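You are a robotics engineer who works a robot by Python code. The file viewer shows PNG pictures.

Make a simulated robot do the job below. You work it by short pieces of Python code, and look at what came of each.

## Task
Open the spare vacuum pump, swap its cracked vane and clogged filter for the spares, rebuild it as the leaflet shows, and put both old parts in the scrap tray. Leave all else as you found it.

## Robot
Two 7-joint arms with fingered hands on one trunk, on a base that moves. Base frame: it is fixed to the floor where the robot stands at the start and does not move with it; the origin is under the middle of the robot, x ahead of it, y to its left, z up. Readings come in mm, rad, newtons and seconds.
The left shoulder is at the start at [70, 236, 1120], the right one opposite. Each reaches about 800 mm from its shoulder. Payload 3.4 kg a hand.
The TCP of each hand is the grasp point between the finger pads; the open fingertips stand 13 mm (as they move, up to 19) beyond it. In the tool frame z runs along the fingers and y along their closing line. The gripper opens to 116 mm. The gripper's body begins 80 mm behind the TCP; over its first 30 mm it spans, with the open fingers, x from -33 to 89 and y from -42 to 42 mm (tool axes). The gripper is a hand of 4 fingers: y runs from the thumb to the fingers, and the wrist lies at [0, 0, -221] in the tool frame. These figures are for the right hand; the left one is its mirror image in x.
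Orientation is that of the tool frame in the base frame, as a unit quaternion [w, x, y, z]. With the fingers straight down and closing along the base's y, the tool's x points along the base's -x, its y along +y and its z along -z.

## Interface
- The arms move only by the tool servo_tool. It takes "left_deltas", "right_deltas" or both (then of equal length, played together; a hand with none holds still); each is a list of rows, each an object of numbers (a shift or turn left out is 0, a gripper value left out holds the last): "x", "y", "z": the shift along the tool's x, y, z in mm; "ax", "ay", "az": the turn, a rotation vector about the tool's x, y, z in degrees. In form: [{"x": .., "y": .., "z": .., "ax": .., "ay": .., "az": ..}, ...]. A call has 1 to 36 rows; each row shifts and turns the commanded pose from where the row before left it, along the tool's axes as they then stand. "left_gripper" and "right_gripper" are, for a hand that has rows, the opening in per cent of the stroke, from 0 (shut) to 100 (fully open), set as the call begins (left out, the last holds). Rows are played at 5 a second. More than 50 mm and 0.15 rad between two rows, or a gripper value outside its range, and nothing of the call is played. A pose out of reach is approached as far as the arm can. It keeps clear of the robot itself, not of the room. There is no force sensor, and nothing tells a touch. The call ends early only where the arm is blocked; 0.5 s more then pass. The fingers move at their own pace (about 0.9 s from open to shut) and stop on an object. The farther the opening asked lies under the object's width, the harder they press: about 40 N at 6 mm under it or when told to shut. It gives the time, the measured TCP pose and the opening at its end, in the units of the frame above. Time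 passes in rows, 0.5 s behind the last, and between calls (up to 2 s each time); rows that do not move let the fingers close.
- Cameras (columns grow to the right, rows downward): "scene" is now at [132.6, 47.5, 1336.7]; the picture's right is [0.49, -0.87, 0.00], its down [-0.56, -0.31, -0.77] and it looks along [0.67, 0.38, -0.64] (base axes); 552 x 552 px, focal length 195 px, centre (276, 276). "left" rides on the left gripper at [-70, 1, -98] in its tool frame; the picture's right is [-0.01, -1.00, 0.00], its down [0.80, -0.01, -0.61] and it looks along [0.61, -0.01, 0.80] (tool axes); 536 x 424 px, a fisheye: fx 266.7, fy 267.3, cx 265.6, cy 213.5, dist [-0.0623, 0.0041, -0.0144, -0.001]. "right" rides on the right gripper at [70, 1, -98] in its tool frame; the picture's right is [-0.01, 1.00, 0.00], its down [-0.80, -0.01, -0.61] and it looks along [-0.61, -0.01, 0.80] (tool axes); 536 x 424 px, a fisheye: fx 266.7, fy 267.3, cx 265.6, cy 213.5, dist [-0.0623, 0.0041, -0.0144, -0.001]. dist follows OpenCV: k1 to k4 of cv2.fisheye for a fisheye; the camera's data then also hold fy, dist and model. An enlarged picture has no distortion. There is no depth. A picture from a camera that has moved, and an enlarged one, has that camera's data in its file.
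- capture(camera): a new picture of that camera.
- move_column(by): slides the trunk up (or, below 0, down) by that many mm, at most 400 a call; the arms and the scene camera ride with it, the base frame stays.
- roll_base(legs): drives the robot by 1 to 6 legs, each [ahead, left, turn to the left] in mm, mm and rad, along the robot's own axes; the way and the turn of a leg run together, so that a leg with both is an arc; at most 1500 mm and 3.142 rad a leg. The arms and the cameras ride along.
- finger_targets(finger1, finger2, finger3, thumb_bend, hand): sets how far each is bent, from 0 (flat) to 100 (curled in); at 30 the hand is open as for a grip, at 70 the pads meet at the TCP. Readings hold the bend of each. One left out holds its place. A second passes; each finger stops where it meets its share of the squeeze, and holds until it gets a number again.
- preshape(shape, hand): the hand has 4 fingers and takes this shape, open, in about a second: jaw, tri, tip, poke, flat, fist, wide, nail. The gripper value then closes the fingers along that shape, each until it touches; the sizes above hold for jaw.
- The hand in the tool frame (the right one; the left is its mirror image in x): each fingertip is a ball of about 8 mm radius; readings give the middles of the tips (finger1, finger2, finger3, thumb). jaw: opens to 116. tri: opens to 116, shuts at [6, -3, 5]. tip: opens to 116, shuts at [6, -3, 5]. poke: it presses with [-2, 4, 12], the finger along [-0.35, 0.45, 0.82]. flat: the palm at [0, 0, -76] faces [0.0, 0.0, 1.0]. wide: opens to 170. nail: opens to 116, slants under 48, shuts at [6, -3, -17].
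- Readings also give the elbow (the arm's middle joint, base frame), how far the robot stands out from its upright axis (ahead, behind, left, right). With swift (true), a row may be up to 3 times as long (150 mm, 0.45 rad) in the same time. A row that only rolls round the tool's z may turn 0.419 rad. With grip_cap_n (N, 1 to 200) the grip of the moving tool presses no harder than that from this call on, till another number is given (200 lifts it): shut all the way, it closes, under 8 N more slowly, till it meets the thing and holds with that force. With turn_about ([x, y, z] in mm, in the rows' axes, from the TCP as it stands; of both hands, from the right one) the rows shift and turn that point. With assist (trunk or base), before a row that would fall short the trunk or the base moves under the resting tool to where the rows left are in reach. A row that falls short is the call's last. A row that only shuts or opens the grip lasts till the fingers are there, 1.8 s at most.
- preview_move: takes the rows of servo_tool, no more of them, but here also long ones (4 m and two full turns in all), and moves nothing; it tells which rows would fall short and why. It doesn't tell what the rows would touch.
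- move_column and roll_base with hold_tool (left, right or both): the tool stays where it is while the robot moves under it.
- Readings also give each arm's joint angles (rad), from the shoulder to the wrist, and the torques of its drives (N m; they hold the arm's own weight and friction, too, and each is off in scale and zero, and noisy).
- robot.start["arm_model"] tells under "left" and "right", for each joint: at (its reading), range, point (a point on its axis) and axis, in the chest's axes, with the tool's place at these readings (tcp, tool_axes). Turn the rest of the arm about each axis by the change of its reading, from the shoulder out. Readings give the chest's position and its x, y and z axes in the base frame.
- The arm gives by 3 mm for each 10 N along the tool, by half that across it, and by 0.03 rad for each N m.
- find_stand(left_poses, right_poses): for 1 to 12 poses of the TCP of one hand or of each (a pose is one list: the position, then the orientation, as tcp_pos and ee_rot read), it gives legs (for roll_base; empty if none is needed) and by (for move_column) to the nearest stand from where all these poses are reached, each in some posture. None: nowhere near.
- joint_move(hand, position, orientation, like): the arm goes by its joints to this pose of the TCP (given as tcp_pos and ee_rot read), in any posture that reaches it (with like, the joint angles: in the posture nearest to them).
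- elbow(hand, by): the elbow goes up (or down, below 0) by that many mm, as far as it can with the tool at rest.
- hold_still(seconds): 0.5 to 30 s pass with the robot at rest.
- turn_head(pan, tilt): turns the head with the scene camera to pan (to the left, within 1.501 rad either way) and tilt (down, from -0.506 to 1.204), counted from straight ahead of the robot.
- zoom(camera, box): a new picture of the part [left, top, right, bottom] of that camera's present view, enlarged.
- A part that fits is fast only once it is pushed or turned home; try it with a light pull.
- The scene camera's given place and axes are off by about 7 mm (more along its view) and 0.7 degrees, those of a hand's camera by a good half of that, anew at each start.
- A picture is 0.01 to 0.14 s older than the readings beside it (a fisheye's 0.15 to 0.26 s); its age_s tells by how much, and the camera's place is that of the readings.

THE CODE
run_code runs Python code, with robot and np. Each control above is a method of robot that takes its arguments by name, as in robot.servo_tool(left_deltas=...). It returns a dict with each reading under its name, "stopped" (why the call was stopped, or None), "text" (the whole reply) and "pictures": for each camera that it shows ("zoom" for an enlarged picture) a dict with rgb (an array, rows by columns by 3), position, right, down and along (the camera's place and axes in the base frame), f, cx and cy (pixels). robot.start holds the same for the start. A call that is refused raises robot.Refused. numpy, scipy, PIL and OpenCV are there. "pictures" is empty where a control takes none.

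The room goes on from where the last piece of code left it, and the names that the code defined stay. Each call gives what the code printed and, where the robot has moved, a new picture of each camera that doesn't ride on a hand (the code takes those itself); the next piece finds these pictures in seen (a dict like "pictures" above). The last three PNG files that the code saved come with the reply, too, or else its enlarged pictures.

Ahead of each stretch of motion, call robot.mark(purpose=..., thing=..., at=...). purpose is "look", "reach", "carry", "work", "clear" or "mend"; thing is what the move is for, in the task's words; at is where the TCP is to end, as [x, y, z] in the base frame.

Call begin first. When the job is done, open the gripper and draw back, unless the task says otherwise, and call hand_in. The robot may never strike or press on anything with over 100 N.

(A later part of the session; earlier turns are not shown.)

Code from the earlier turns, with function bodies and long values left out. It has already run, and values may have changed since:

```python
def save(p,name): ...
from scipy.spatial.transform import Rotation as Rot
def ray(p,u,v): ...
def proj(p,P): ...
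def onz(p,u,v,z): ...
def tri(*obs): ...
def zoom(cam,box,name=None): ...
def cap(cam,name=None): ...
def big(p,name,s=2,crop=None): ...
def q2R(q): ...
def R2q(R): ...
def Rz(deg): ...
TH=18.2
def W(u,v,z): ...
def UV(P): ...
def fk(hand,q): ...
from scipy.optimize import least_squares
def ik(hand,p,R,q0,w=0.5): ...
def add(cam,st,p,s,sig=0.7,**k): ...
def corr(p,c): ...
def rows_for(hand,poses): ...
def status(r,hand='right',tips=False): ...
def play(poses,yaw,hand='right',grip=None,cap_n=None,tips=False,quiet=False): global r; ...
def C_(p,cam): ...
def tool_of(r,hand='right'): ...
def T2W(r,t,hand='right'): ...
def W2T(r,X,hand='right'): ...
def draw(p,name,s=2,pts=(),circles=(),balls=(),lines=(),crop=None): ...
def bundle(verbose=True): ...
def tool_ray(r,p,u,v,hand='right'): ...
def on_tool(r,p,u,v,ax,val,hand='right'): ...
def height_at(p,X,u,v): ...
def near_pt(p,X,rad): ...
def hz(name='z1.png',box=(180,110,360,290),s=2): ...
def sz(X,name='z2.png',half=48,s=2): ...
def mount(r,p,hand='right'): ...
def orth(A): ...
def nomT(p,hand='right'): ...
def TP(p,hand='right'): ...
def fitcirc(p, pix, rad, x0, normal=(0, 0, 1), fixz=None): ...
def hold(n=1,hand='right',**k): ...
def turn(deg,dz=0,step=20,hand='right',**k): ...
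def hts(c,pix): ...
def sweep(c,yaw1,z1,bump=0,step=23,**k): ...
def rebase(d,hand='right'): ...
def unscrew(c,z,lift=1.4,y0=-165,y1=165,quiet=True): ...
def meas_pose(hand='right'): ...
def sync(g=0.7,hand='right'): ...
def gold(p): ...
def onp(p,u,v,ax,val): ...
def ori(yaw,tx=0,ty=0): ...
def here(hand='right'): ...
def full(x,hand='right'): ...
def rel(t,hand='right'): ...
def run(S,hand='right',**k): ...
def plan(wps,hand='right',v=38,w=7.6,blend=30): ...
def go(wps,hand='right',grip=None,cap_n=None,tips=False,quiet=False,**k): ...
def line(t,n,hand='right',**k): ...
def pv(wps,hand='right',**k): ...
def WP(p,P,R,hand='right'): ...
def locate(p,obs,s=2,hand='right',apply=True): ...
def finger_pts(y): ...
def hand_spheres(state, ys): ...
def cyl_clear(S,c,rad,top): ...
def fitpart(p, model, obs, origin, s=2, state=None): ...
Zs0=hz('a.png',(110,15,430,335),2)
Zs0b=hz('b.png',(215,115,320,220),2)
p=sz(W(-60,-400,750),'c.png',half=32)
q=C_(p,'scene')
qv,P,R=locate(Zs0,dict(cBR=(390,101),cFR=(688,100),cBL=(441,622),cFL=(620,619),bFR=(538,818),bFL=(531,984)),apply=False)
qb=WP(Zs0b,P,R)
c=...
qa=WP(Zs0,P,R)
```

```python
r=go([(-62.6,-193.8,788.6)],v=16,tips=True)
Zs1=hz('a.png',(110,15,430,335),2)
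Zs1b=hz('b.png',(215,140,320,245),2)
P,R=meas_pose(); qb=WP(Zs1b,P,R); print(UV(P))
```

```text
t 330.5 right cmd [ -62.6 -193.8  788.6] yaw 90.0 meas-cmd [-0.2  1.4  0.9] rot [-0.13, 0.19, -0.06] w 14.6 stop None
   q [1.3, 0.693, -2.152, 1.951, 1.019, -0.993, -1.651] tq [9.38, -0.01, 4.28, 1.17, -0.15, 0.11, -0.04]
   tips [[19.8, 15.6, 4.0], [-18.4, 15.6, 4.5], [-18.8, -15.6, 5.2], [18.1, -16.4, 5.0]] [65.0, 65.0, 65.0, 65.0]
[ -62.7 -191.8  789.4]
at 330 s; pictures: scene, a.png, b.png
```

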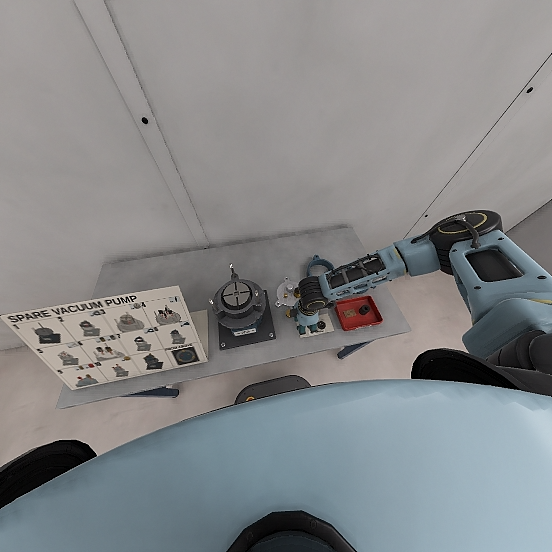

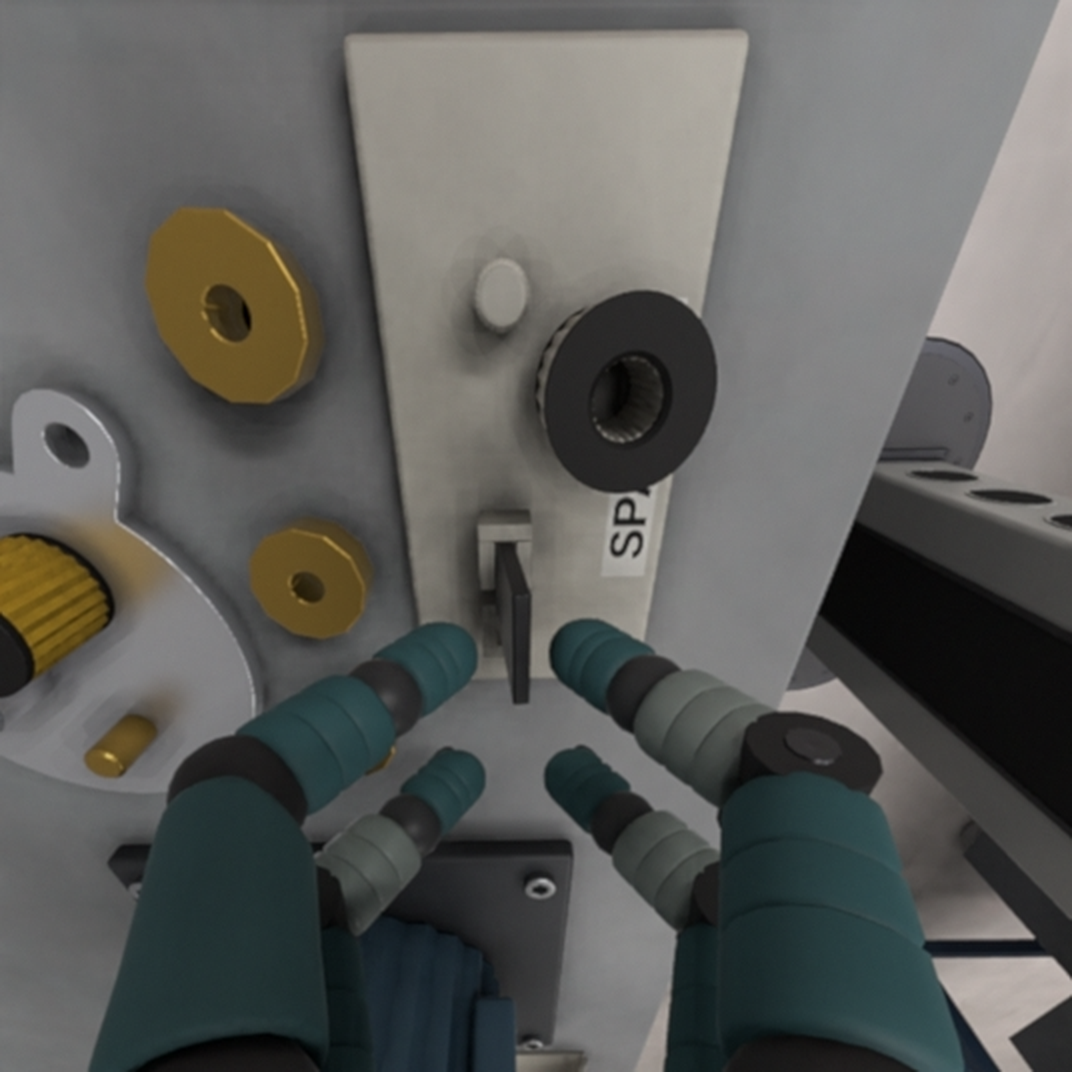

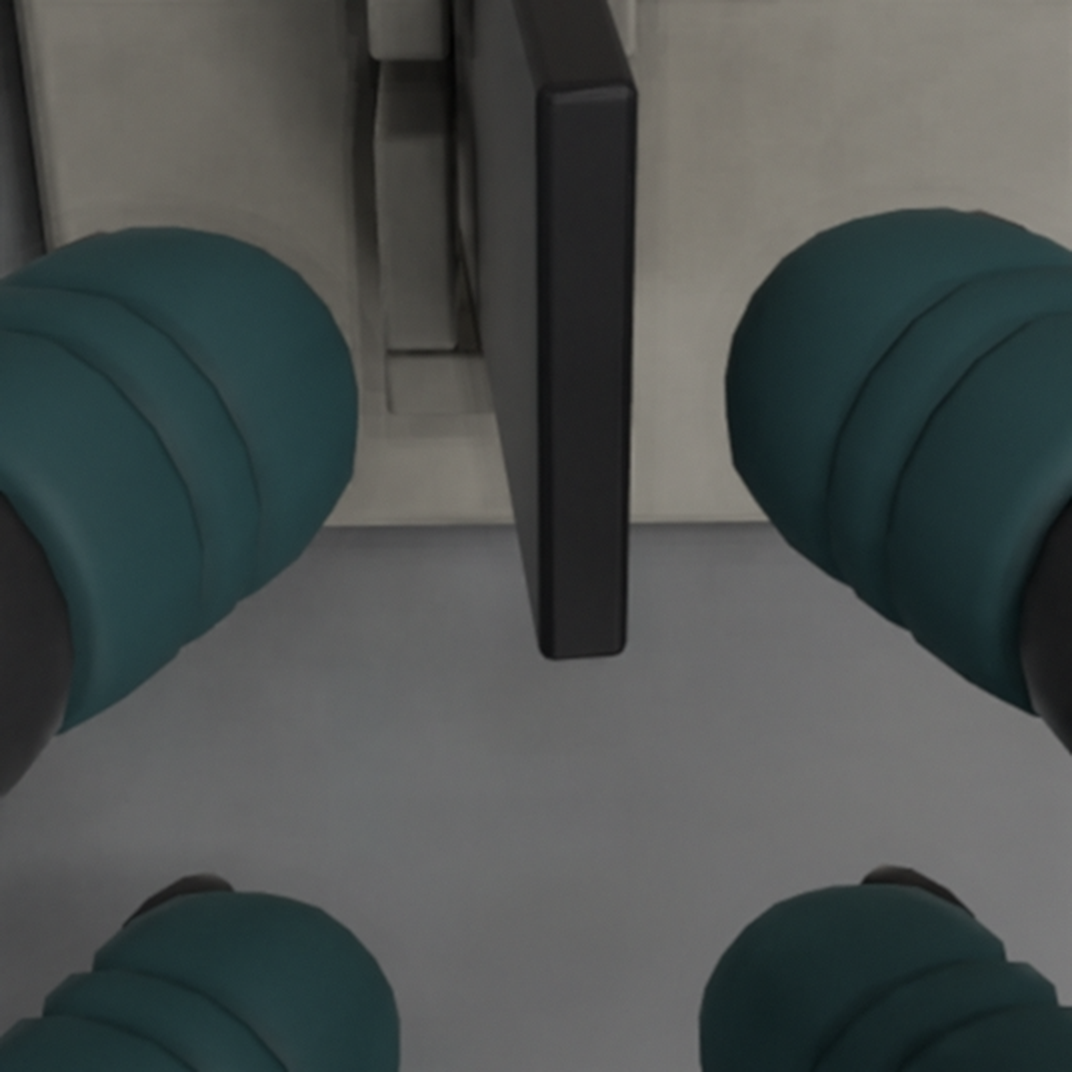

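```python
t=TP(Zs1b)
for z in (-3,-1,1,3):
    c=[onz(t,a/2,b/2,z) for a,b in ((537,86),(637,81),(628,656),(538,659))]; print(z,np.mean(c,0),[np.linalg.norm(c[i]-c[i-1]).round(1) for i in range(4)])
qv,P1,R1=locate(Zs1,dict(cBR=(346,35),cFR=(747,30),bFR=(540,887),bFL=(531,1046)),apply=False)
qv,P0,R0=None,W(-62.8,-188.1,829.3),ori(90)
for a,b in (((541,20),(537,86)),((616,16),(637,81)),((610,500),(628,656)),((543,503),(538,659))):
    X,e=tri((WP(Zs0b,P0,R0),a[0]/2,a[1]/2),(WP(Zs1b,P1,R1),b[0]/2,b[1]/2)); print(UV(X),e)
```

```text
-3 [22.9  1.7 -3. ] [np.float64(25.8), np.float64(3.7), np.float64(25.8), np.float64(3.8)]
-1 [21.7  1.7 -1. ] [np.float64(26.4), np.float64(3.7), np.float64(26.4), np.float64(3.9)]
1 [20.6  1.8  1. ] [np.float64(26.9), np.float64(3.8), np.float64(27.0), np.float64(4.0)]
3 [19.4  1.8  3. ] [np.float64(27.5), np.float64(3.9), np.float64(27.6), np.float64(4.1)]
located [ -63.9 -189.8  791.5] vs cmd [-1.3  4.   2.9] vs reading [-1.2  2.   2.1] rot [-0.06, 0.14, -0.11] res [-0.1 -0.1  0.5  0.3 -0.5  1.   0.2  0. ]
[ -63.6 -223.9  790.6] [0.3, 0.3]
[ -67.3 -224.2  791.1] [0.3, 0.3]
[ -67.3 -197.6  791.3] [0.3, 0.3]
[ -63.4 -197.2  791. ] [0.2, 0.2]
at 330 s; pictures: none, as the robot has not moved
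```

```python
r=run([(-61.9,-194.6,788.0,90,0,0),(-61.4,-195,787.6,90,0,0)]+[(-61.4,-195,787.6,90,0,0)]*6,grip=0,cap_n=14,tips=True)
Zs2b=hz('a.png',(215,140,320,245),2)
robot.mark(purpose='carry',thing='spare vane',at=W(-2,8,950).tolist())
r=run([(-61.4,-195,z,90,0,0) for z in (790,794,800,808,818)],tips=True)
Zs3b=hz('b.png',(215,110,320,215),2)
Zs3c=hz('c.png',(215,140,320,245),2)
```

```text
t 332.1 right cmd [ -61.4 -195.   787.6] yaw 90.0 meas-cmd [-0.   0.9  0. ] rot [-0.23, 0.12, -0.06] w 0.1 stop None
   q [1.299, 0.695, -2.154, 1.946, 1.018, -0.988, -1.656] tq [9.92, -0.43, 4.4, 1.68, -0.08, 0.16, -0.09]
   tips [[18.5, 7.5, 5.8], [-19.4, 4.7, 3.2], [-18.7, -5.5, 4.3], [18.0, -5.6, 3.9]] [70.0, 72.0, 71.0, 70.0]
t 333.6 right cmd [ -61.4 -195.   818. ] yaw 90.0 meas-cmd [ 1.1  1.9 -1.3] rot [-0.23, 0.12, -0.06] w 0.1 stop None
   q [1.358, 0.737, -2.133, 2.026, 1.058, -1.04, -1.663] tq [9.71, -0.03, 5.06, 1.49, -0.09, 0.09, -0.12]
   tips [[18.5, 7.5, 5.8], [-19.4, 4.7, 3.2], [-18.7, -5.5, 4.3], [18.0, -5.6, 3.9]] [70.0, 72.0, 71.0, 70.0]
at 334 s; pictures: scene, a.png, b.png, c.png
```

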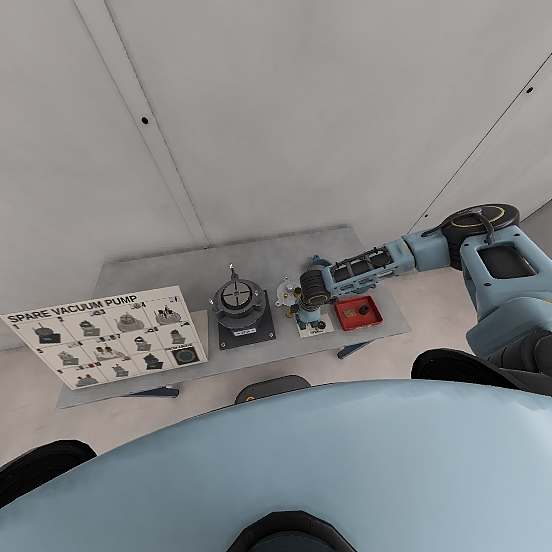

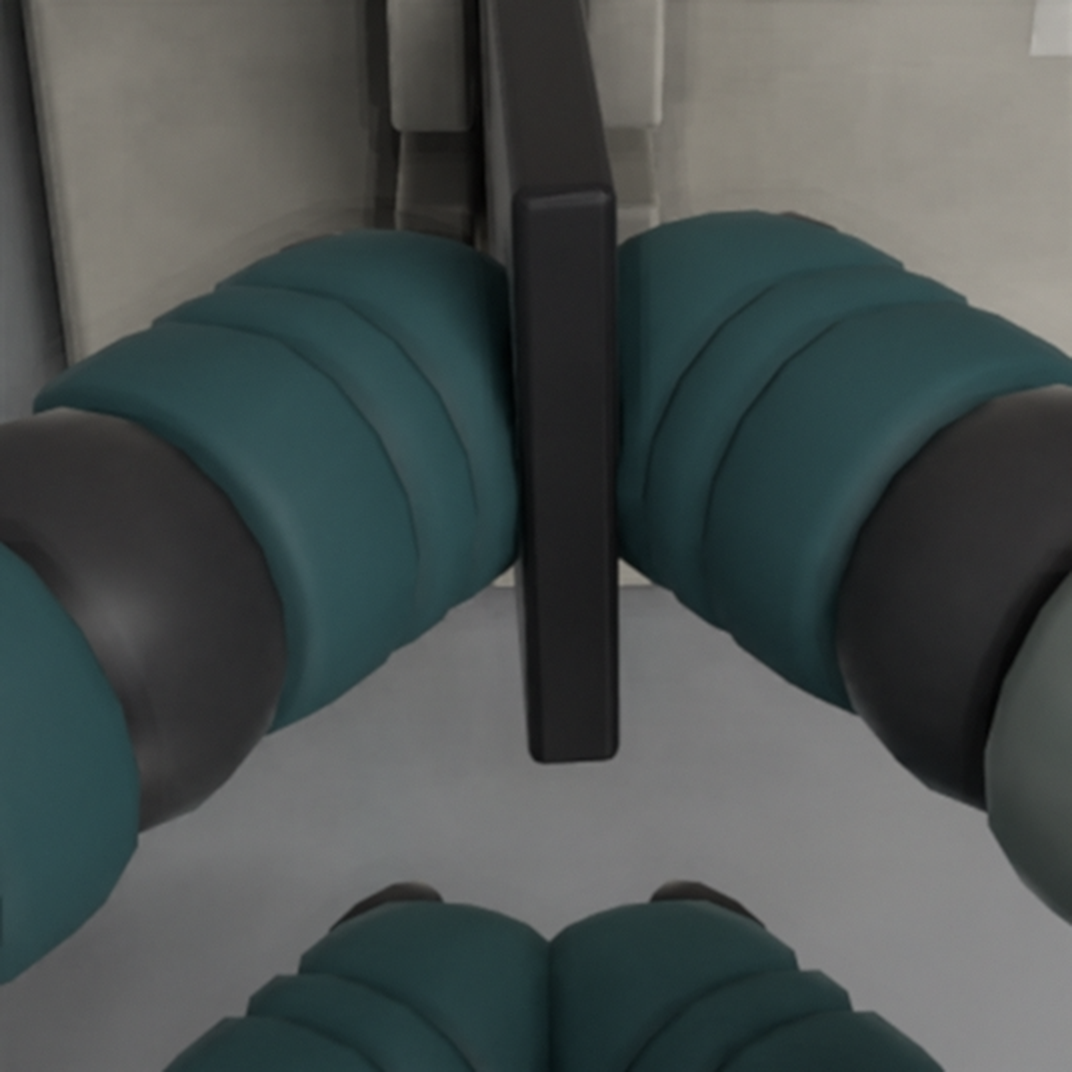

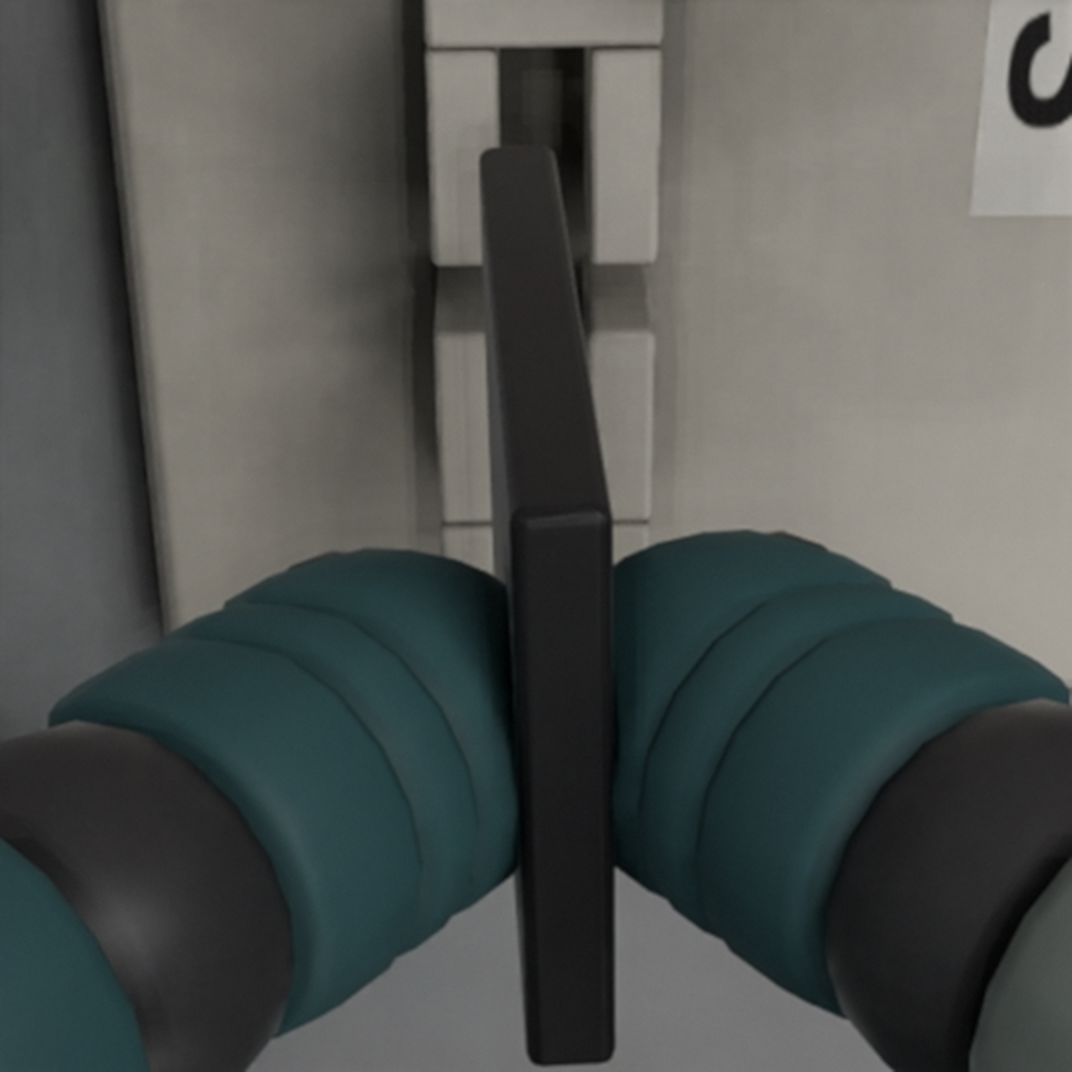

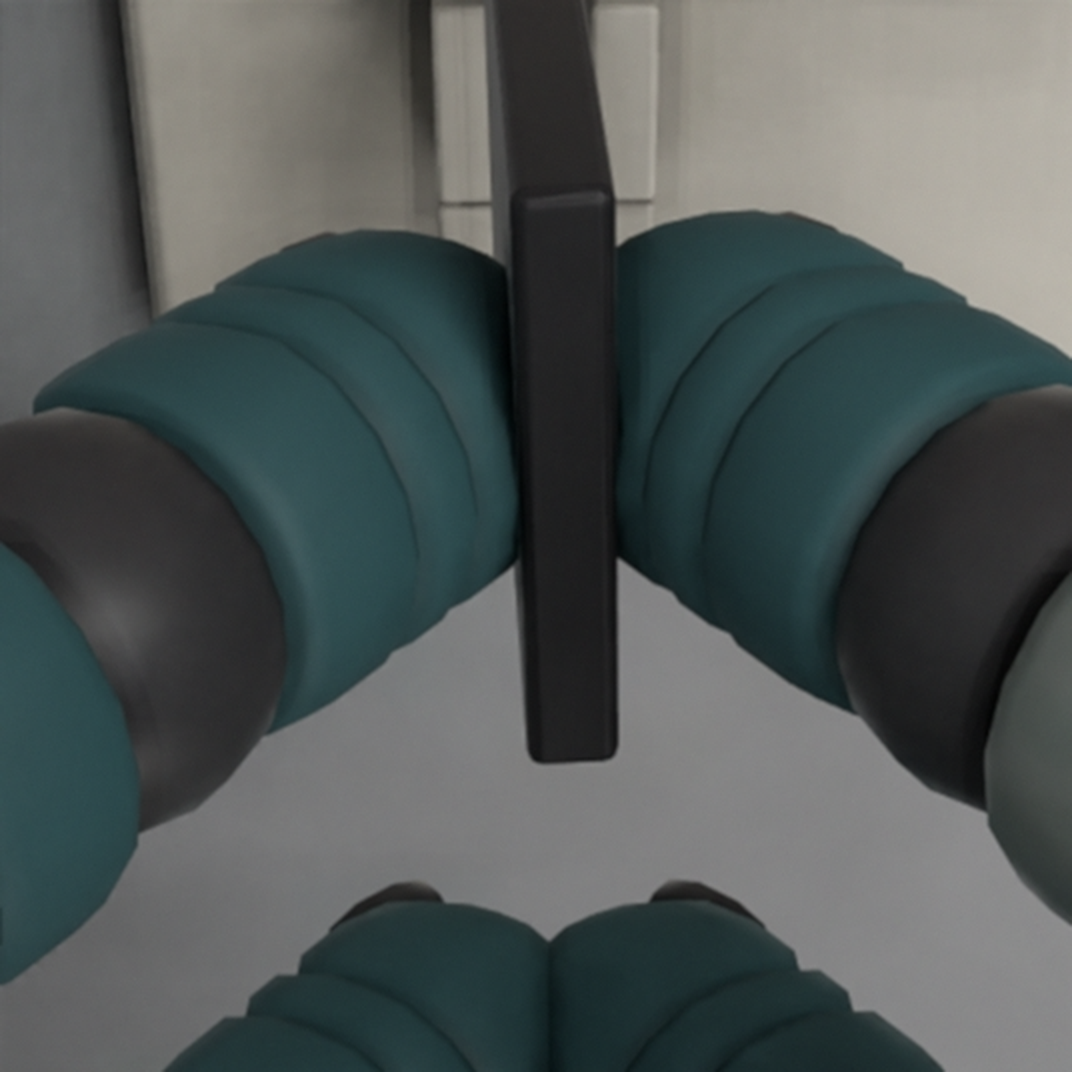

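```python
VM=dict(toR=(13.1,-1.9,0),toL=(13.1,1.9,0),tiR=(-13.1,-1.9,0),tiL=(-13.1,1.9,0),boR=(13.1,-1.9,43.3),boL=(13.1,1.9,43.3))
def fitvane(p,obs,z0=None):
    t=TP(p)
    def X(x,m): return x[:3]+Rot.from_rotvec(np.radians(x[3:])).apply(m)
    def f(x): return np.r_[np.concatenate([proj(t,X(x,np.array(VM[n])))-np.array(uv)/2 for n,uv in obs.items()]),x[4]/2]
    so=least_squares(f,[19,0,0,0,0,0]); print('vane top',so.x[:3],'turn',np.round(so.x[3:],2).tolist(),'res',np.round(so.fun,1),'bottom',X(so.x,np.array([0,0,43.3])))
    return so.x
xv=fitvane(Zs3b,dict(toR=(511,511),toL=(612,505),tiR=(527,1066),tiL=(614,1061),boR=(480,149),boL=(556,147)))
print(Rz(-TH)@ori(0,0,0)); print(Rot.from_matrix(ori(0,0,0).T@ori(0,2,0)).as_rotvec(degrees=True),Rot.from_matrix(ori(0,0,0).T@ori(0,0,2)).as_rotvec(degrees=True),Rot.from_matrix(ori(0,0,0).T@ori(2,0,0)).as_rotvec(degrees=True))
```

```text
vane top [20.   0.9 -6.1] turn [2.04, -0.64, -0.73] res [-0.  -0.5 -0.   0.5  0.1 -0.3 -0.1  0.3  0.5  0.2 -0.5 -0.2 -0.3] bottom [19.5 -0.6 37.1]
[[-1. -0.  0.]
 [ 0.  1.  0.]
 [ 0.  0. -1.]]
[ 2.  0. -0.] [-0.  2.  0.] [ 0.  0. -2.]
at 334 s; pictures: none, as the robot has not moved
```

```python
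r=go([(-58,-190,900,75,0,0),(-25,-150,1068,25,-1,0),(-1.8,7,1068,-1,-2,0),(-1.8,7,1000)],blend=42,quiet=True)
r=go([(-1.8,7,986)],v=8,tips=True)
Zi0=hz('a.png',(110,15,430,335),2)
Zi0b=hz('b.png',(215,110,320,215),2)
Zi0s=sz(W(-15,8,945),'c.png',half=24)
```

```text
t 339.1 right cmd [ -1.8   7.  986. ] yaw -1.0 meas-cmd [ 1.2  0.5 -1.9] rot [0.07, -0.08, 0.06] w 0.1 stop None
   q [1.634, 0.161, -1.819, 1.695, 1.602, -1.288, -0.033] tq [11.55, 0.0, 6.22, -0.17, -0.16, 0.27, -0.05]
   tips [[18.5, 7.5, 5.8], [-19.4, 4.7, 3.2], [-18.7, -5.5, 4.3], [18.0, -5.6, 3.9]] [70.0, 72.0, 71.0, 70.0]
at 339 s; pictures: scene, a.png, b.png, c.png
```

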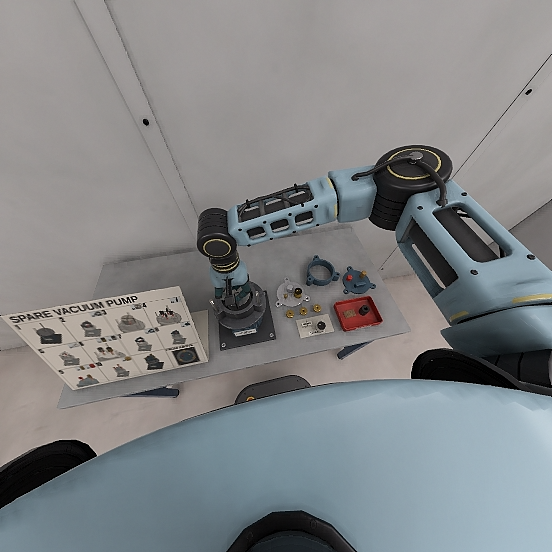

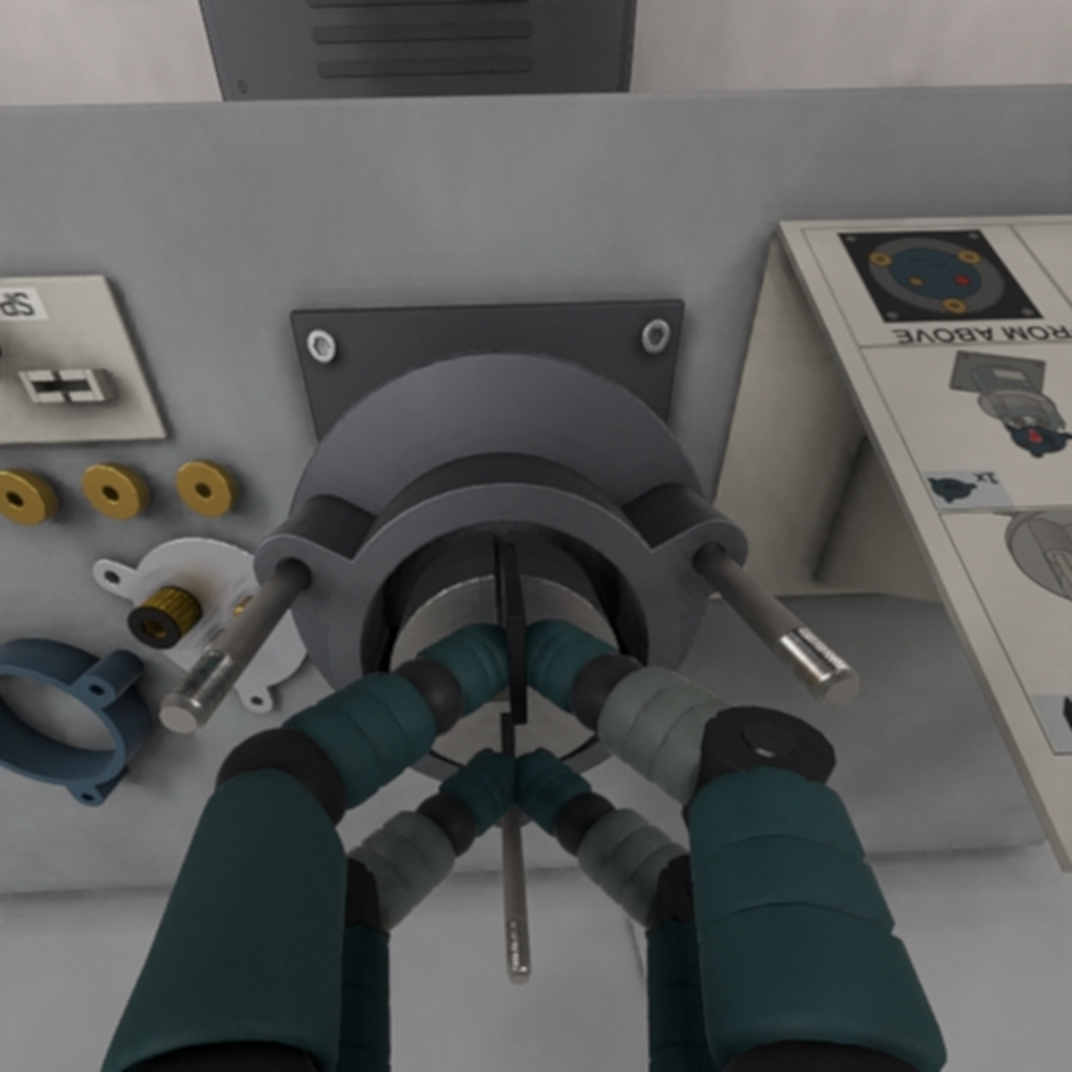

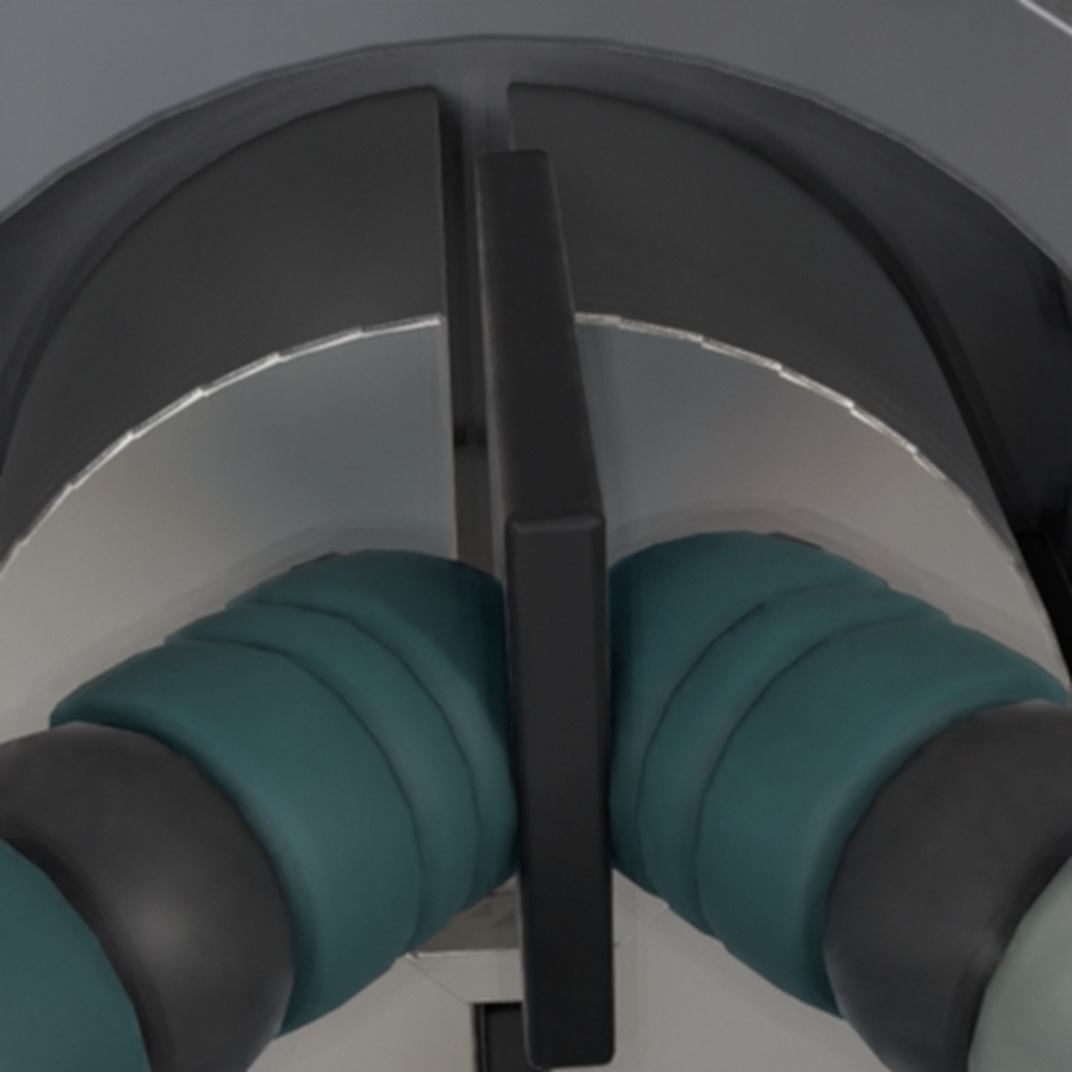

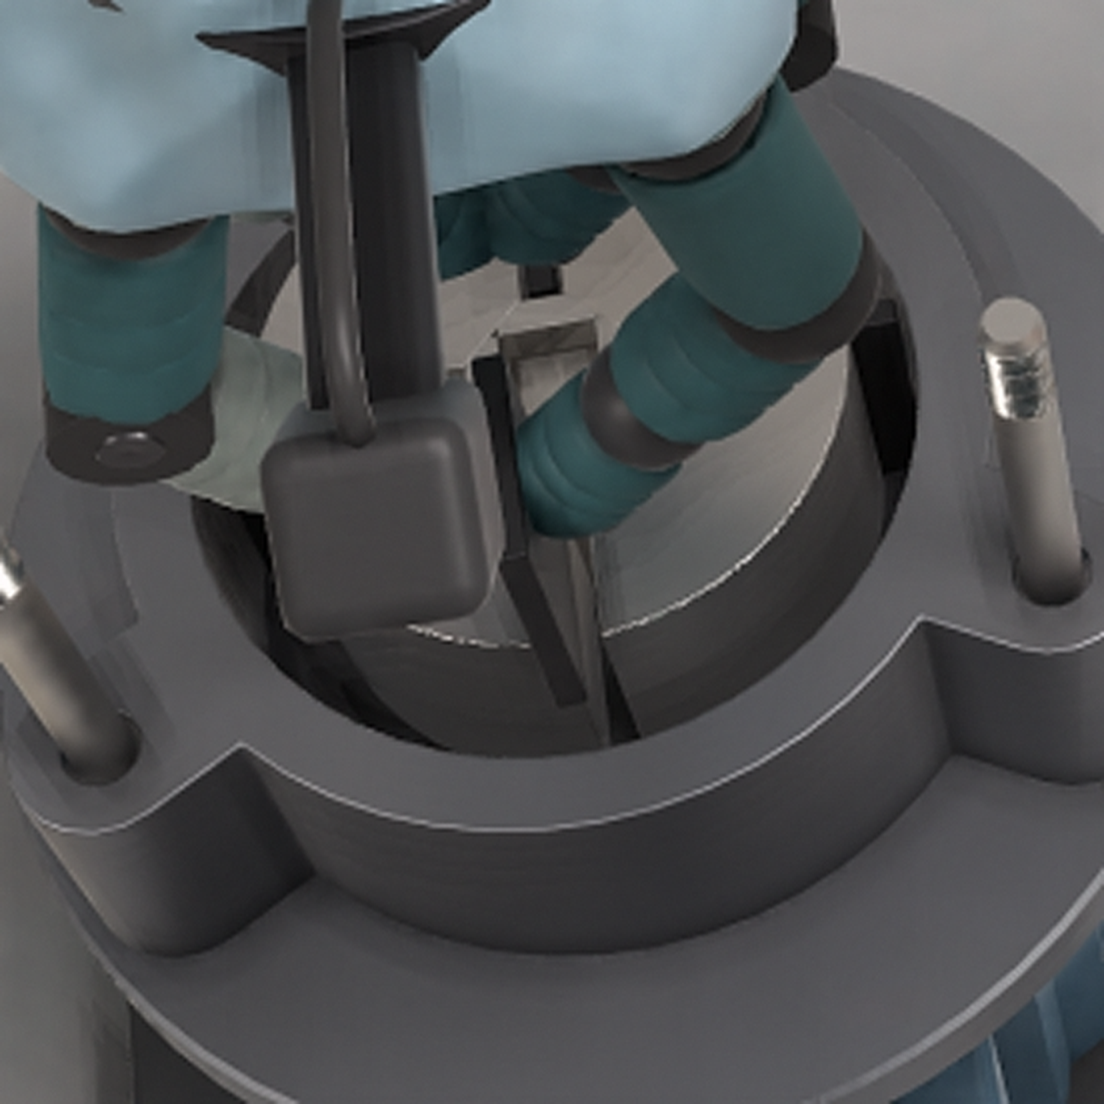

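```python
qv,P,R=locate(Zi0,dict(bFR=(321,346),bFL=(656,336),cBL=(166,437),cFL=(104,276),sFR=(178,716),sFL=(843,690),sB=(519,976)),apply=False)
qb=WP(Zi0b,P,R)
xv=fitvane(Zi0b,dict(toR=(508,515),toL=(607,509),tiR=(528,1069),tiL=(614,1064),boR=(478,152),boL=(550,150)))
for n,(a,b,z) in dict(R0=(442,316,937.5),R1=(457,558,937.5),Rb=(437,87,894),Lb=(508,84,894),back=(473,1002,937.5),bore=(490,36,937.5)).items(): print(n,UV(onz(qb,a/2,b/2,z)))
for n in VM: print(n,UV(P+R@(xv[:3]+Rot.from_rotvec(np.radians(xv[3:])).apply(VM[n]))))
print('bi',UV(P+R@(xv[:3]+Rot.from_rotvec(np.radians(xv[3:])).apply([-13.1,0,43.3]))))
qs=C_(Zi0s,'scene')
for n,a,b in (('toR',(528,552),(508,515)),('toL',(501,557),(607,509)),('tiR',(498,354),(528,1069)),('tiL',(472,358),(614,1064)),('boR',(586,703),(478,152)),('boL',(559,708),(550,150)),('R0',(603,636),(442,316))):
    X,e=tri((qs,a[0]/2,a[1]/2),(qb,b[0]/2,b[1]/2)); print(n,UV(X),e)
```

```text
located [ -0.7   8.7 984.2] vs cmd [ 1.1  1.7 -1.8] vs reading [ 0.1  1.3 -0.2] rot [0.12, -0.1, 0.07] res [ 0.3 -0.2  0.4 -0.   0.2  0.1 -0.3  0.   0.3 -0.  -0.4 -0.5  0.3  0.9]
vane top [19.8  0.9 -6.2] turn [2.12, -0.62, -1.1] res [-0.5 -0.3  0.5  0.4 -0.1 -0.3  0.1  0.1 -0.5  0.4  0.5 -0.3 -0.3] bottom [19.4 -0.7 37.1]
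R0 [-20.9   5.5 937.5]
R1 [ -5.7   5.7 937.5]
Rb [-20.7   5.8 894. ]
Lb [-20.7  10.9 894. ]
back [ 28.    5.3 937.5]
bore [-36.2   8.8 937.5]
toR [-33.7   7.7 990.2]
toL [-33.7  11.5 990.2]
tiR [ -7.5   7.8 990.5]
tiL [ -7.5  11.6 990.5]
boR [-33.1   7.7 946.9]
boL [-33.1  11.5 946.9]
bi [ -6.9   9.7 947.2]
toR [-31.    7.9 984.6] [0.0, 0.0]
toL [-25.   12.6 972.3] [0.1, 0.1]
tiR [ -8.7   7.8 992.1] [0.0, 0.0]
tiL [ -7.4  11.4 990.3] [0.3, 0.3]
boR [-31.6   8.  941.9] [0.2, 0.2]
boL [-30.7  11.8 939.5] [0.0, 0.0]
R0 [-20.7   5.6 936.7] [0.1, 0.1]
at 339 s; pictures: none, as the robot has not moved
```

```python
r=run([(-2.4,5.9,985,-1,-2,0),(-2.6,5.6,983.5,-1,-2,0),(-2.6,5.6,982,-1,-2,0)])
Zi1=hz('a.png',(110,15,430,335),2)
Zi1b=hz('b.png',(215,110,320,215),2)
Zi1s=sz(W(-15,8,945),'c.png',half=24)
```

```text
t 340.1 right cmd [ -2.6   5.6 982. ] yaw -1.0 meas-cmd [ 1.7  0.7 -0.1] rot [0.21, 0.01, 0.07] w 0.1 stop None
   q [1.63, 0.166, -1.824, 1.703, 1.595, -1.283, -0.031] tq [11.3, -0.09, 5.91, -0.07, -0.14, 0.28, -0.04]
at 340 s; pictures: scene, a.png, b.png, c.png
```

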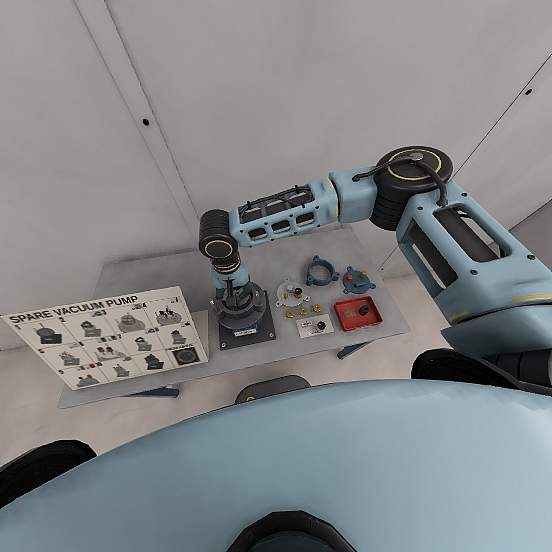

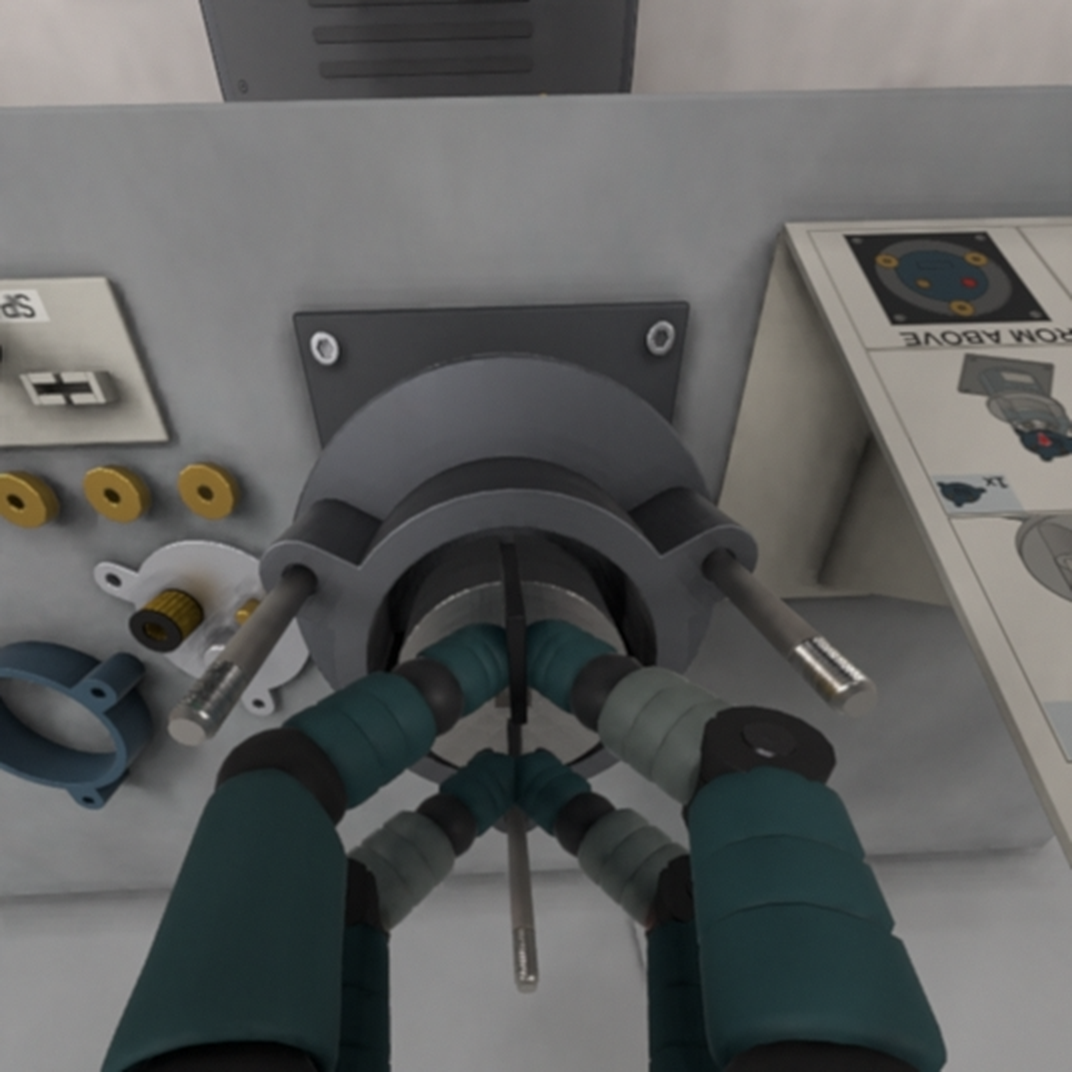

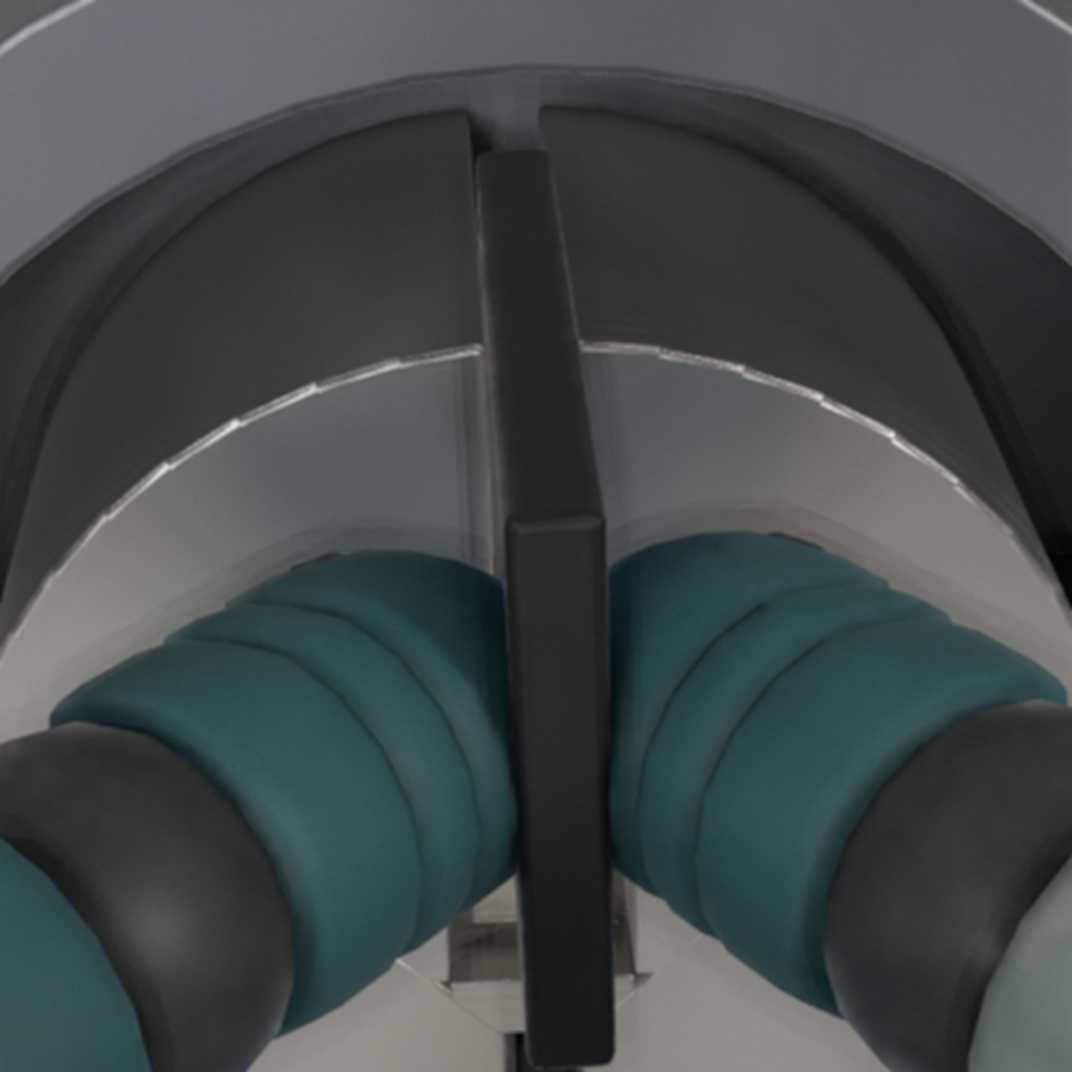

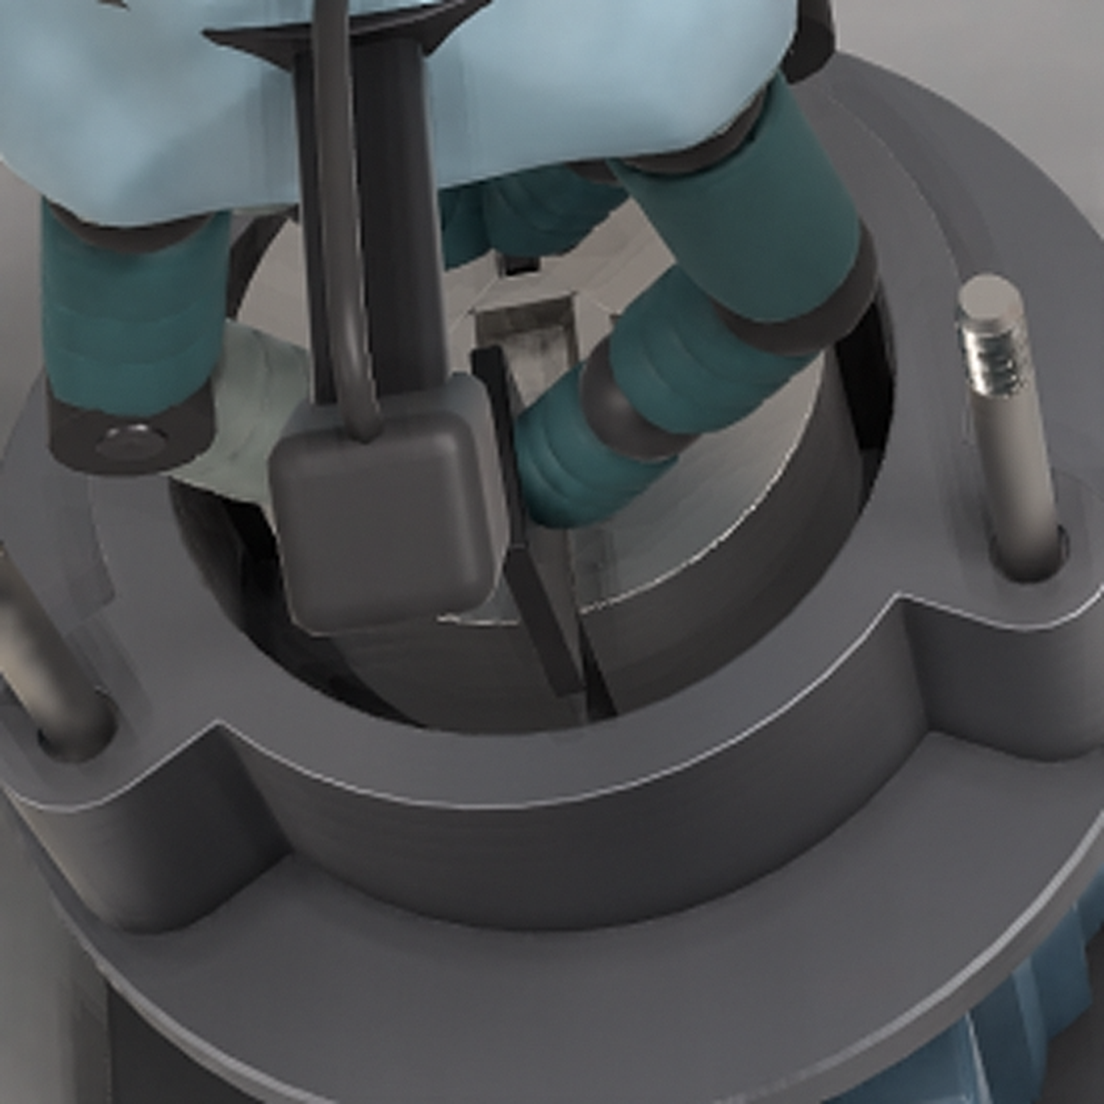

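```python
qv,P,R=locate(Zi1,dict(bFR=(324,348),bFL=(660,338),cBL=(168,440),cFL=(105,278),sFR=(187,730),sFL=(860,701),sB=(527,986)),apply=False)
qb=WP(Zi1b,P,R)
for n,(a,b,z) in dict(R0=(481,347,937.5),R1=(494,565,937.5),Rb=(468,112,894),Lb=(540,108,894),back=(505,1034,937.5),bore=(530,67,937.5),sqR=(448,983,937.5),sqL=(636,976,937.5)).items(): print(n,UV(onz(qb,a/2,b/2,z)))
for n in VM: print(n,UV(P+R@(xv[:3]+Rot.from_rotvec(np.radians(xv[3:])).apply(VM[n]))))
```

```text
located [ -1.8   6.5 981.8] vs cmd [ 0.8  0.9 -0.2] vs reading [-0.4  0.6 -0.3] rot [0.21, -0.11, 0.05] res [ 0.2  0.2  0.7  0.1 -0.  -0.  -0.   0.2 -0.1 -0.5 -0.2 -0.1  0.2  0.6]
R0 [-21.    5.5 937.5]
R1 [ -7.4   5.8 937.5]
Rb [-20.7   5.9 894. ]
Lb [-20.7  11.  894. ]
back [ 27.9   5.3 937.5]
bore [-36.3   8.7 937.5]
sqR [ 23.4   1.6 937.5]
sqL [ 23.6  14.3 937.5]
toR [-34.7   5.6 987.7]
toL [-34.8   9.4 987.7]
tiR [ -8.5   5.6 988.1]
tiL [ -8.6   9.4 988.1]
boR [-34.2   5.6 944.4]
boL [-34.2   9.4 944.4]
at 340 s; pictures: none, as the robot has not moved
```

```python
r=run([(-2.3,6.1,981,-1,-2,0),(-2.2,6.2,979.8,-1,-2,0),(-2.2,6.2,978.5,-1,-2,0)])
Zi2=hz('a.png',(110,15,430,335),2)
Zi2b=hz('b.png',(215,110,320,215),2)
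```

```text
t 341.1 right cmd [ -2.2   6.2 978.5] yaw -1.0 meas-cmd [1.2 1.3 0.1] rot [0.09, 0.03, 0.18] w 0.1 stop None
   q [1.621, 0.157, -1.827, 1.691, 1.59, -1.279, -0.031] tq [11.42, -1.12, 6.19, -0.86, -0.11, 0.16, -0.03]
at 341 s; pictures: scene, a.png, b.png
```

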